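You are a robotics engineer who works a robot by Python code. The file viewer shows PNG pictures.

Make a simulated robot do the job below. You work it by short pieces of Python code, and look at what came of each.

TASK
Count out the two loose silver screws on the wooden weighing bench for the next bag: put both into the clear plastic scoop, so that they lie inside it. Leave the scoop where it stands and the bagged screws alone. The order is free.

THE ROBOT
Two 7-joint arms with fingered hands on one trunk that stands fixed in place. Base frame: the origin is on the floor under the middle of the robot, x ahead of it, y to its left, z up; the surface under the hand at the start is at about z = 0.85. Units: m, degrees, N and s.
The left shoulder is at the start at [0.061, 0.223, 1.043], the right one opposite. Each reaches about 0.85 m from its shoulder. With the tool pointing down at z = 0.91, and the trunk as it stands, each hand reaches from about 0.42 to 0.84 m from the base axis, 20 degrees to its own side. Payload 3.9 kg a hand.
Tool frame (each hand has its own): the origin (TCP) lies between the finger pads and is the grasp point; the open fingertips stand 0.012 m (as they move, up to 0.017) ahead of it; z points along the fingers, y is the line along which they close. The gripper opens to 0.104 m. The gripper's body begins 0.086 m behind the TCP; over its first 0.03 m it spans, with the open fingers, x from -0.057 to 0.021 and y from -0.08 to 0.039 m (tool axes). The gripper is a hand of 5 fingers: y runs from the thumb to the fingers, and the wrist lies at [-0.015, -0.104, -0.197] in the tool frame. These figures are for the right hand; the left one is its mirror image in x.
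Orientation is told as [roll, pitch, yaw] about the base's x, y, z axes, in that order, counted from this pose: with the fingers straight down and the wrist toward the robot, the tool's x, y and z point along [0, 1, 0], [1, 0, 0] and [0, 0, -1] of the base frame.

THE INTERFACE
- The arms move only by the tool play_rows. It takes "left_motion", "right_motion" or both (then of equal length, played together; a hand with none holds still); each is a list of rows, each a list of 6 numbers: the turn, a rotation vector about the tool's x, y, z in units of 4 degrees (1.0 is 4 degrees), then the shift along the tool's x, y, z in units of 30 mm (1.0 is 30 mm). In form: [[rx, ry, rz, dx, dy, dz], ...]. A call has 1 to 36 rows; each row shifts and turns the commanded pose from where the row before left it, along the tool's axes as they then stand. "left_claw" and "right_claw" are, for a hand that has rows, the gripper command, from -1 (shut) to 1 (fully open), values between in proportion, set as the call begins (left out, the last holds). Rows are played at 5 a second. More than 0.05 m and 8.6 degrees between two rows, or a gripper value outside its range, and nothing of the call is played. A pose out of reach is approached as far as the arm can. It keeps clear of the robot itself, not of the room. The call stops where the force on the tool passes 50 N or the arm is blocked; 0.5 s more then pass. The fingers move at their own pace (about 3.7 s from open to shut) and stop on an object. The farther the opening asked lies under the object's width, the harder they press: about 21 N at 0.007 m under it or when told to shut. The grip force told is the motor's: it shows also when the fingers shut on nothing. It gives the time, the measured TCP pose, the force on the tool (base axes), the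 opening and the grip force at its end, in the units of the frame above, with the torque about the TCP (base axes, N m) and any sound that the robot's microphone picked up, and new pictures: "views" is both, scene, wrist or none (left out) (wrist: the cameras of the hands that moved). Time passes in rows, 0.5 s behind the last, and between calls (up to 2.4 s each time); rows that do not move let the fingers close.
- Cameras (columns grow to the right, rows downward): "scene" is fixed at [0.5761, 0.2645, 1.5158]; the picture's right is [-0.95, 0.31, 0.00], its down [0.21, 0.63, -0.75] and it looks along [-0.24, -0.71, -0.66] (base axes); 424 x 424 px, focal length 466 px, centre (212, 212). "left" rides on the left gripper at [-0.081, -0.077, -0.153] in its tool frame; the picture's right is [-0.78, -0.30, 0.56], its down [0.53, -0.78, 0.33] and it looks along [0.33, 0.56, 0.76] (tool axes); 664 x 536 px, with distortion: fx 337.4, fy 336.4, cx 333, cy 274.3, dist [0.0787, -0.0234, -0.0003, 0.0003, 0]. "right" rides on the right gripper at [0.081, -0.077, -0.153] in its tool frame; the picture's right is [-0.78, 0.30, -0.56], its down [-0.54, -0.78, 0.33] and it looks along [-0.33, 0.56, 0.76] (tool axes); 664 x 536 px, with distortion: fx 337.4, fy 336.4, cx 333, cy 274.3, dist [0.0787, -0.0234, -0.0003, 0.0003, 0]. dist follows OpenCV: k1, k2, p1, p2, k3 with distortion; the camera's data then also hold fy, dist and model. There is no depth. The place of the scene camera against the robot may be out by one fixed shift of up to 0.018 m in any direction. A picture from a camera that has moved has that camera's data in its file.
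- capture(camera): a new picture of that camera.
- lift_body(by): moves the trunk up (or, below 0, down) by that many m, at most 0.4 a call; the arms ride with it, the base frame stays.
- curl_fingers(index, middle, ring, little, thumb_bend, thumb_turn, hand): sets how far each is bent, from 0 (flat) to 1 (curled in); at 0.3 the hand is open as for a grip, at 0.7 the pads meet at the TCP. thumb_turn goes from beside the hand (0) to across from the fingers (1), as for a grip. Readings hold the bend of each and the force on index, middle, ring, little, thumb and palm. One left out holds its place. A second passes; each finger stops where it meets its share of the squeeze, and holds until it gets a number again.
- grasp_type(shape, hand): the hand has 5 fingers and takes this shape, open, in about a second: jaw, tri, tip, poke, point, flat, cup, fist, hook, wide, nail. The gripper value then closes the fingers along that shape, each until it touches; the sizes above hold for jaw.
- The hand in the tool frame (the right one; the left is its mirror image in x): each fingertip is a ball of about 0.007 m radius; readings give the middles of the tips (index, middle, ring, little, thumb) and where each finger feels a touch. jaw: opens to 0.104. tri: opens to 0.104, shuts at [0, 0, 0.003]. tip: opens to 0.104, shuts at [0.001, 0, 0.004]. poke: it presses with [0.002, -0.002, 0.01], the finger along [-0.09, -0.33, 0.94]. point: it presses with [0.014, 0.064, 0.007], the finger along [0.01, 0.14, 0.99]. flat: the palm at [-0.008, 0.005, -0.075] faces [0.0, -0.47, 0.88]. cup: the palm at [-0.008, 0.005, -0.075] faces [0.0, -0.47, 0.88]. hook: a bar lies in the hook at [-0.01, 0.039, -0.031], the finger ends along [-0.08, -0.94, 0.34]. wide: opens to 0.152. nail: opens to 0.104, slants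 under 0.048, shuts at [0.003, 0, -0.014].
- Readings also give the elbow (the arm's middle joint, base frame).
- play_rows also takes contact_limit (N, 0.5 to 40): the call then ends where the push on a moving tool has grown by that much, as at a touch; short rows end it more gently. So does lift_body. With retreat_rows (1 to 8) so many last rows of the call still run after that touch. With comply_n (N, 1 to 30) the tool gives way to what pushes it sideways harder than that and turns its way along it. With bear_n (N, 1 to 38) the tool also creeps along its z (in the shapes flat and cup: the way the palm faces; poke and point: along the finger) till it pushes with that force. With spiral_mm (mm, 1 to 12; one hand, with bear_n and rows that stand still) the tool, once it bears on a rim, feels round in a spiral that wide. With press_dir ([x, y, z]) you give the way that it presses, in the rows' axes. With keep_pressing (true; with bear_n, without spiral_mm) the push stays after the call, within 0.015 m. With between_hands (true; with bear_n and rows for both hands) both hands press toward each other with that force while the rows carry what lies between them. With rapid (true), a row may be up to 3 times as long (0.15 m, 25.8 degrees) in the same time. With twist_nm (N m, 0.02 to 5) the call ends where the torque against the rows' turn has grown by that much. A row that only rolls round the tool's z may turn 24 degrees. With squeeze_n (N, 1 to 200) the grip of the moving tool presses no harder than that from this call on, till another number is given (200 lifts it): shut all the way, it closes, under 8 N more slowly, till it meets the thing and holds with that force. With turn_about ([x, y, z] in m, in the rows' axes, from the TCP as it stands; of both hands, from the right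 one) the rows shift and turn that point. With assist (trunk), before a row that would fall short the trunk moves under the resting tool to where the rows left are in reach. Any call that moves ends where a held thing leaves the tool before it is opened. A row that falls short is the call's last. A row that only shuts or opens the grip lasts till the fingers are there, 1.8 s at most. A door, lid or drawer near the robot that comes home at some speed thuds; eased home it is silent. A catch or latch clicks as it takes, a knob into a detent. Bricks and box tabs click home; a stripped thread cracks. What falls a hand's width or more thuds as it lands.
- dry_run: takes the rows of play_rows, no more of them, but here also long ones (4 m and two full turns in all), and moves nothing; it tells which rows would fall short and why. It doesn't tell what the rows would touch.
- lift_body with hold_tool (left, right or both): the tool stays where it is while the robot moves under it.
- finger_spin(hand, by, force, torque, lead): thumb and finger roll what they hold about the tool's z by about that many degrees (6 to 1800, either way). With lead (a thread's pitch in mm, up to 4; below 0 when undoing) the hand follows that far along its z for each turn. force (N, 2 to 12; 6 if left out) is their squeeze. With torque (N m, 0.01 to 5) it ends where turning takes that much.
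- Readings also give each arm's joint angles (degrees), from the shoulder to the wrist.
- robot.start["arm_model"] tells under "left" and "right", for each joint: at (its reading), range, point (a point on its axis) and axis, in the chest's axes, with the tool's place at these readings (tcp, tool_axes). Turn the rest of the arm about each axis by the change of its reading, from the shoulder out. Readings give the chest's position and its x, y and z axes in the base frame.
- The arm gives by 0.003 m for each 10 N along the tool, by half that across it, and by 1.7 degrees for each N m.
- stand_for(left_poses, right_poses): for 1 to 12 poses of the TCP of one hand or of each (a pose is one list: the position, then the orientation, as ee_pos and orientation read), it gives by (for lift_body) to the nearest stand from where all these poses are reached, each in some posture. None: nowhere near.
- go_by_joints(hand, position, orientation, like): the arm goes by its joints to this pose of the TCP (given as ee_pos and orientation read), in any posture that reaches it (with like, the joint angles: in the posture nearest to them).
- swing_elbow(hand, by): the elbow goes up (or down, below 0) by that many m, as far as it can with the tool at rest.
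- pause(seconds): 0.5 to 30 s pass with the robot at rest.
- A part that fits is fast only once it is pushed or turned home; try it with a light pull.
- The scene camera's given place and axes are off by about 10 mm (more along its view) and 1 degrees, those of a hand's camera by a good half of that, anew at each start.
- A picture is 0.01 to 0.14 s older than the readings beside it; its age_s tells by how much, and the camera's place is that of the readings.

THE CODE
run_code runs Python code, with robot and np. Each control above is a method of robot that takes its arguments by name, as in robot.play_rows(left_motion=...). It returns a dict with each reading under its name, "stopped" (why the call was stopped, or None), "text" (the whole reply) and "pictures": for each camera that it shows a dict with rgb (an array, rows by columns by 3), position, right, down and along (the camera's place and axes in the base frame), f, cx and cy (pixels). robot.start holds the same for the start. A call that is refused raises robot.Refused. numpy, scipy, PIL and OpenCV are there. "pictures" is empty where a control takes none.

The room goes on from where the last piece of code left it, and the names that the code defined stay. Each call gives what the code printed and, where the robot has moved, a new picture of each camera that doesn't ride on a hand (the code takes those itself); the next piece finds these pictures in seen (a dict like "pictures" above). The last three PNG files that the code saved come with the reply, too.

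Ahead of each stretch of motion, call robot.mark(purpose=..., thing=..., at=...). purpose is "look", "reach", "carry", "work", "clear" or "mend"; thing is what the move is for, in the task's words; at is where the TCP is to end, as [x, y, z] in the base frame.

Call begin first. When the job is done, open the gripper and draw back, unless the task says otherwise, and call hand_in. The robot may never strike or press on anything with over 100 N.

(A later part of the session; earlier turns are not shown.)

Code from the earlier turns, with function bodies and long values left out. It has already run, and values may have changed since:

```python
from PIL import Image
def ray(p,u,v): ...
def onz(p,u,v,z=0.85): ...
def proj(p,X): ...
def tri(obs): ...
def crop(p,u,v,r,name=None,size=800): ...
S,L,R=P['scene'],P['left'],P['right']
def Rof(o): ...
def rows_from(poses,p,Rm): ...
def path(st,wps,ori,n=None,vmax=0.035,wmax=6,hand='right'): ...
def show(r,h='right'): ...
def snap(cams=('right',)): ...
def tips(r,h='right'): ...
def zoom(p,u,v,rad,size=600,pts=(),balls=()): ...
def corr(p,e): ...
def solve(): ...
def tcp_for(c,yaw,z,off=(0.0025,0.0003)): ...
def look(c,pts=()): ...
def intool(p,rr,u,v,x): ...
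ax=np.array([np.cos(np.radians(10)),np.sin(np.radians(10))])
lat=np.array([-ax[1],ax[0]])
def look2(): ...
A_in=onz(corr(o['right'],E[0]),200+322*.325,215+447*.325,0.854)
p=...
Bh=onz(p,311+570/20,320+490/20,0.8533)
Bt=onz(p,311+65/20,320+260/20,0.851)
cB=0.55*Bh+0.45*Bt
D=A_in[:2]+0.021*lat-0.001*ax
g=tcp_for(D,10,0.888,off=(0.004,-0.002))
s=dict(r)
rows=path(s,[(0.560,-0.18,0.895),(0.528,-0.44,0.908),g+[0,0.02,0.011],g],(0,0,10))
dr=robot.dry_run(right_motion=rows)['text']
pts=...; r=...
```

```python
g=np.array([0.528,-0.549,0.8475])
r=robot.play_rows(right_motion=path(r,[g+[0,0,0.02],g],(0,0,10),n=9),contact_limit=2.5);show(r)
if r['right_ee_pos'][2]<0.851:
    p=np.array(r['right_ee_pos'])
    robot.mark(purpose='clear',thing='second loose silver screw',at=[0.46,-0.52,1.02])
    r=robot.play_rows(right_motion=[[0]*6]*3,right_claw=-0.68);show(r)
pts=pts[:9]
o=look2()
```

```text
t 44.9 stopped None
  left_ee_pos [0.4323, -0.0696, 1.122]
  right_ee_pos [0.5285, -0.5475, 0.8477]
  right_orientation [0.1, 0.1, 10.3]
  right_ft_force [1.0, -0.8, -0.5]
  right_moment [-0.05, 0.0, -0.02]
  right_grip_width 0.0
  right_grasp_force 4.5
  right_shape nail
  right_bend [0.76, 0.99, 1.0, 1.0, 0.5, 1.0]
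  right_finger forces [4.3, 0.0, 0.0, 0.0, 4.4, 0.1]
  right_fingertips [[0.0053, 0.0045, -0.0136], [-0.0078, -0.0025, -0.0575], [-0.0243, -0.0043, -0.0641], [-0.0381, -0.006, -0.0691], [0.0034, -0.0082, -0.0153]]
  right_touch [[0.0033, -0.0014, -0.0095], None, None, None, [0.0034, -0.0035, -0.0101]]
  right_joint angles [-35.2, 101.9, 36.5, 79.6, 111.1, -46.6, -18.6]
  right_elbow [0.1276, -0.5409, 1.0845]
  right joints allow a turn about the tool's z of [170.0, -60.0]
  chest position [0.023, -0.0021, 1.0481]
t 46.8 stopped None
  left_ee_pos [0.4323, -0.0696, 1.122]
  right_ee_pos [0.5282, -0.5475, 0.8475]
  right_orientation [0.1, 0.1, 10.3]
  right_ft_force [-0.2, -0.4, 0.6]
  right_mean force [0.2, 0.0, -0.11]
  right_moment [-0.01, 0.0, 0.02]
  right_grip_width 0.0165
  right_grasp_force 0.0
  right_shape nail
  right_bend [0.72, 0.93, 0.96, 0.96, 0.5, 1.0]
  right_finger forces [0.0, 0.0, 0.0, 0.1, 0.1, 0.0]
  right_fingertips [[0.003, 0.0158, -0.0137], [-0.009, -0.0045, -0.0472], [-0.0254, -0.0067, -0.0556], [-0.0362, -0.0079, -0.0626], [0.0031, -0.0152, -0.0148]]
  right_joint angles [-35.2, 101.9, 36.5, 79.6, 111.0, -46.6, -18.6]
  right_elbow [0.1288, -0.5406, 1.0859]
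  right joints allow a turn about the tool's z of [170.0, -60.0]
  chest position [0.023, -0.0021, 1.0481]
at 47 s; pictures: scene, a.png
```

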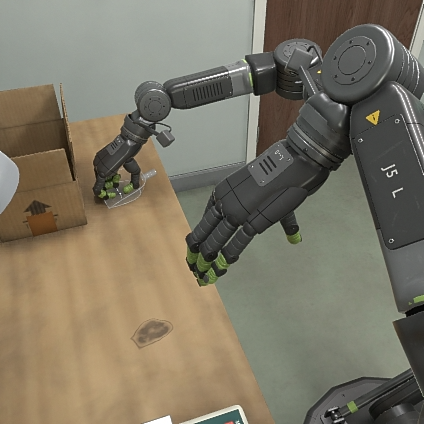

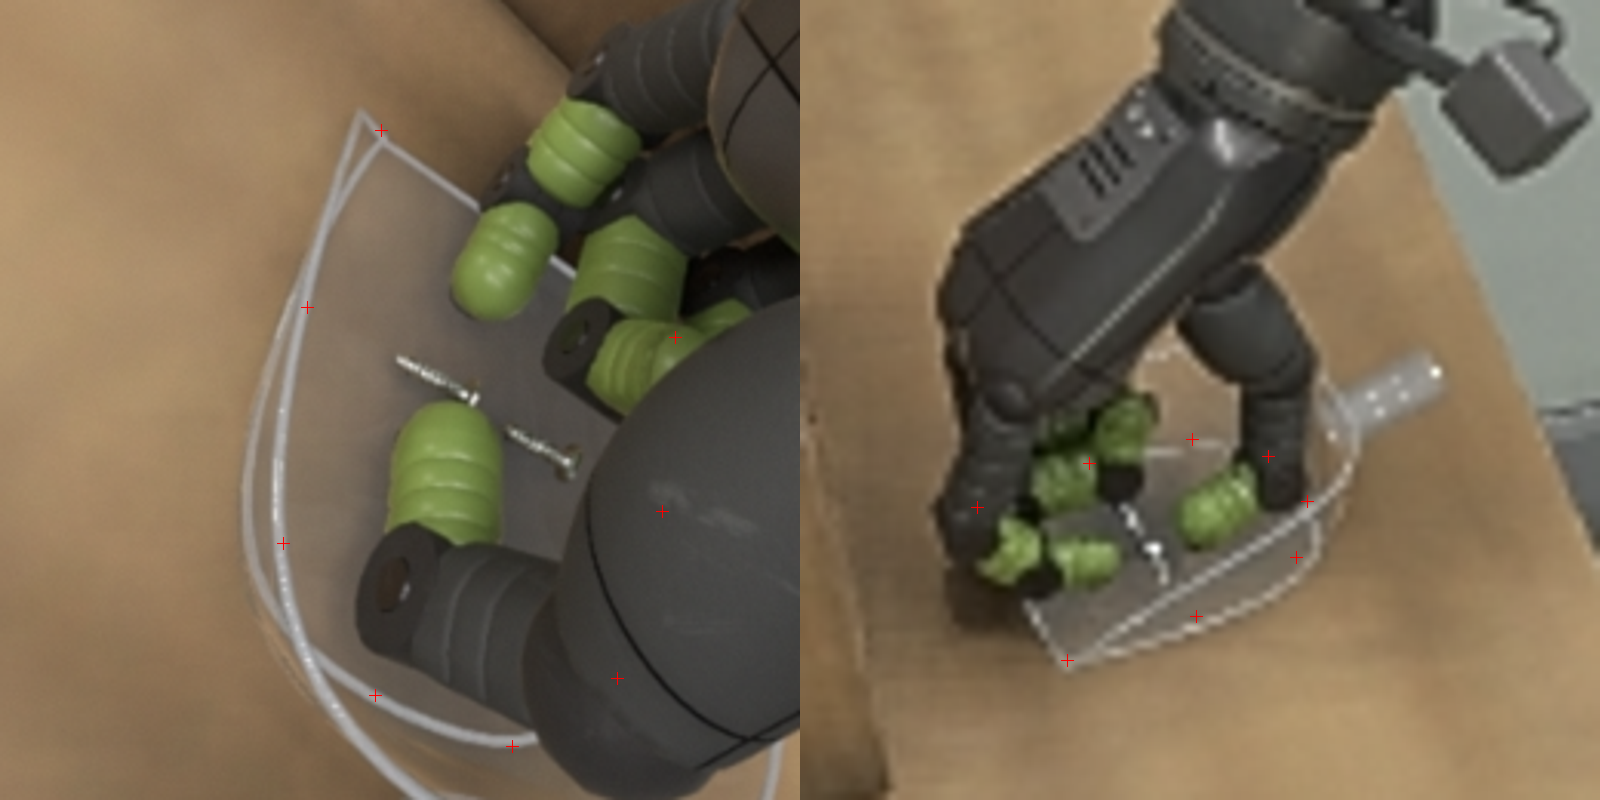

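```python
p=np.array(r['right_ee_pos'])
r=robot.play_rows(right_motion=path(r,[p+[0,0,0.045]],(0,0,10),n=4))
r=robot.play_rows(right_motion=path(r,[(0.51,-0.543,0.94),(0.46,-0.52,1.02)],(0,0,10),n=11),right_claw=1);show(r)
pts=[pts[0]]
o=snap(('right','scene'))
Image.fromarray(o['right']['rgb']).resize((1328,1072),Image.LANCZOS).save('right.png')
im=Image.new('RGB',(1600,800));im.paste(crop(S,126,187,50),(0,0));im.paste(crop(o['scene'],126,187,50),(800,0));im.save('a.png')
```

```text
t 50.5 stopped None
  left_ee_pos [0.4323, -0.0695, 1.122]
  right_ee_pos [0.4595, -0.5203, 1.0194]
  right_orientation [0.2, -0.2, 10.2]
  right_ft_force [-0.6, -0.1, -0.3]
  right_moment [-0.01, -0.01, 0.01]
  right_grip_width 0.1039
  right_grasp_force 0.1
  right_shape nail
  right_bend [0.3, 0.93, 0.95, 0.96, 0.3, 0.97]
  right_finger forces [0.1, 0.1, 0.0, 0.0, 0.0, 0.0]
  right_fingertips [[-0.0004, 0.0588, 0.0019], [-0.009, -0.0045, -0.0472], [-0.0246, -0.0071, -0.0552], [-0.0362, -0.0083, -0.0608], [0.0004, -0.0596, 0.0018]]
  right_joint angles [-9.5, 95.0, 47.4, 89.5, 99.0, -80.5, -5.9]
  right_elbow [0.0868, -0.5486, 1.0784]
  right joints allow a turn about the tool's z of [170.0, -80.0]
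  chest position [0.0228, -0.002, 1.0477]
at 51 s; pictures: scene, right.png, a.png
```

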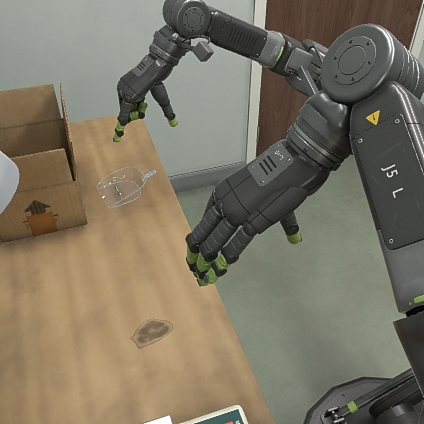

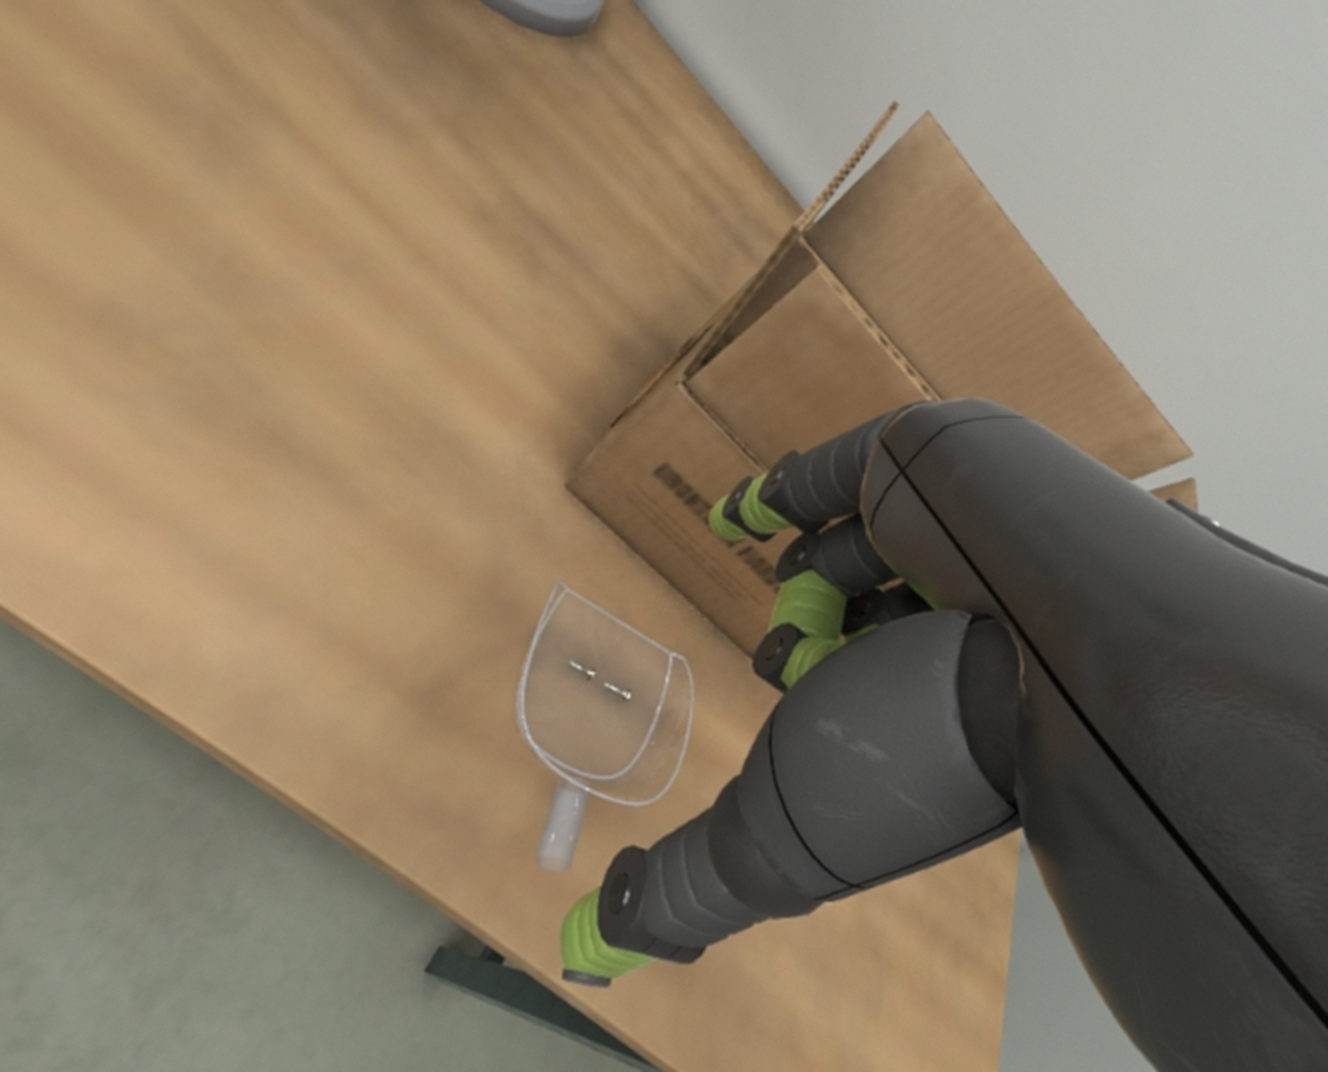

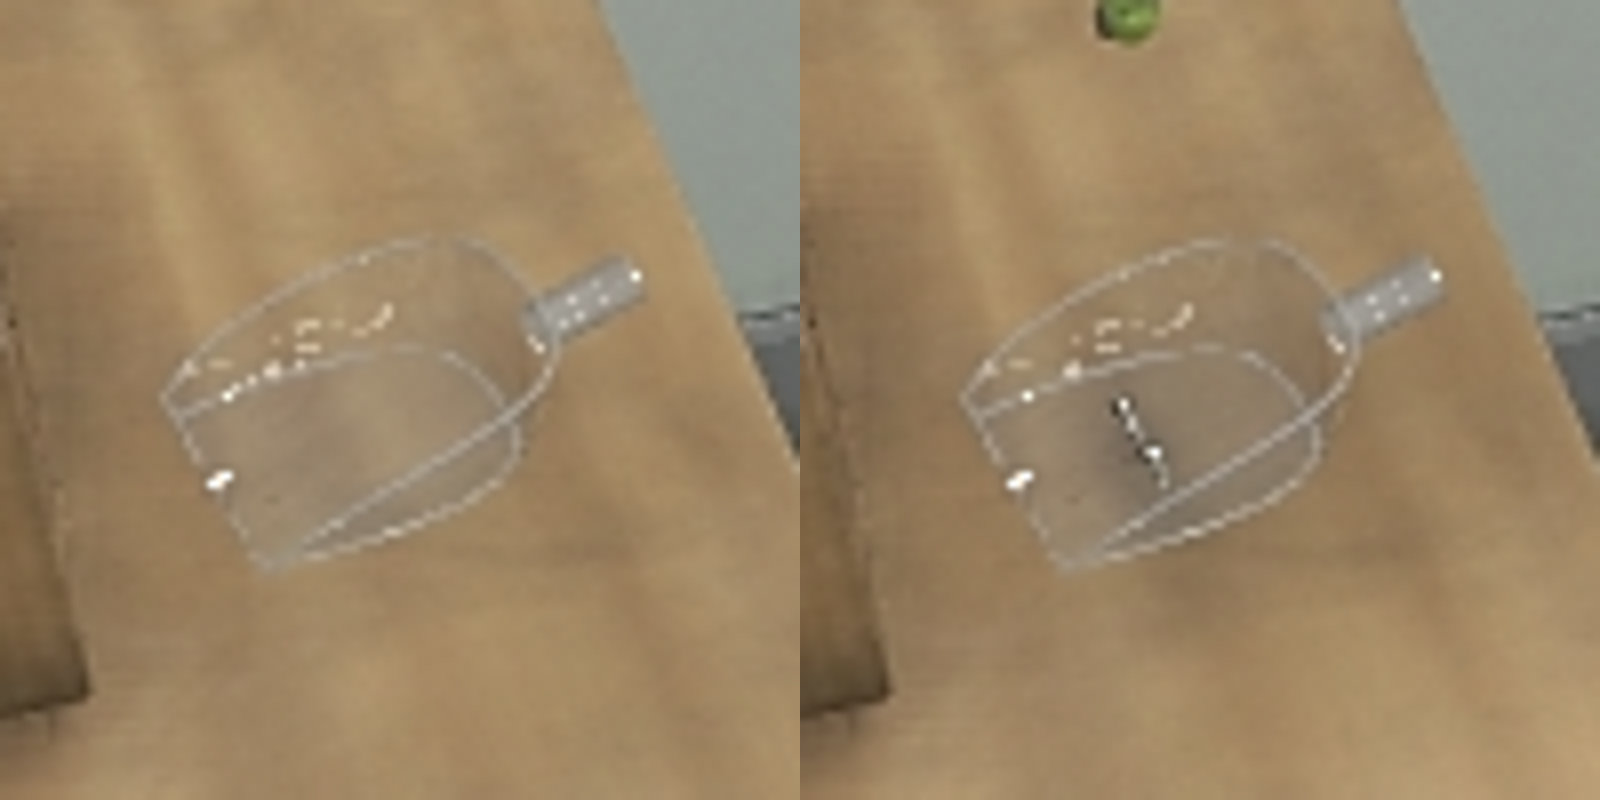

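Request:
hand_in()

```text
Handed in.
```

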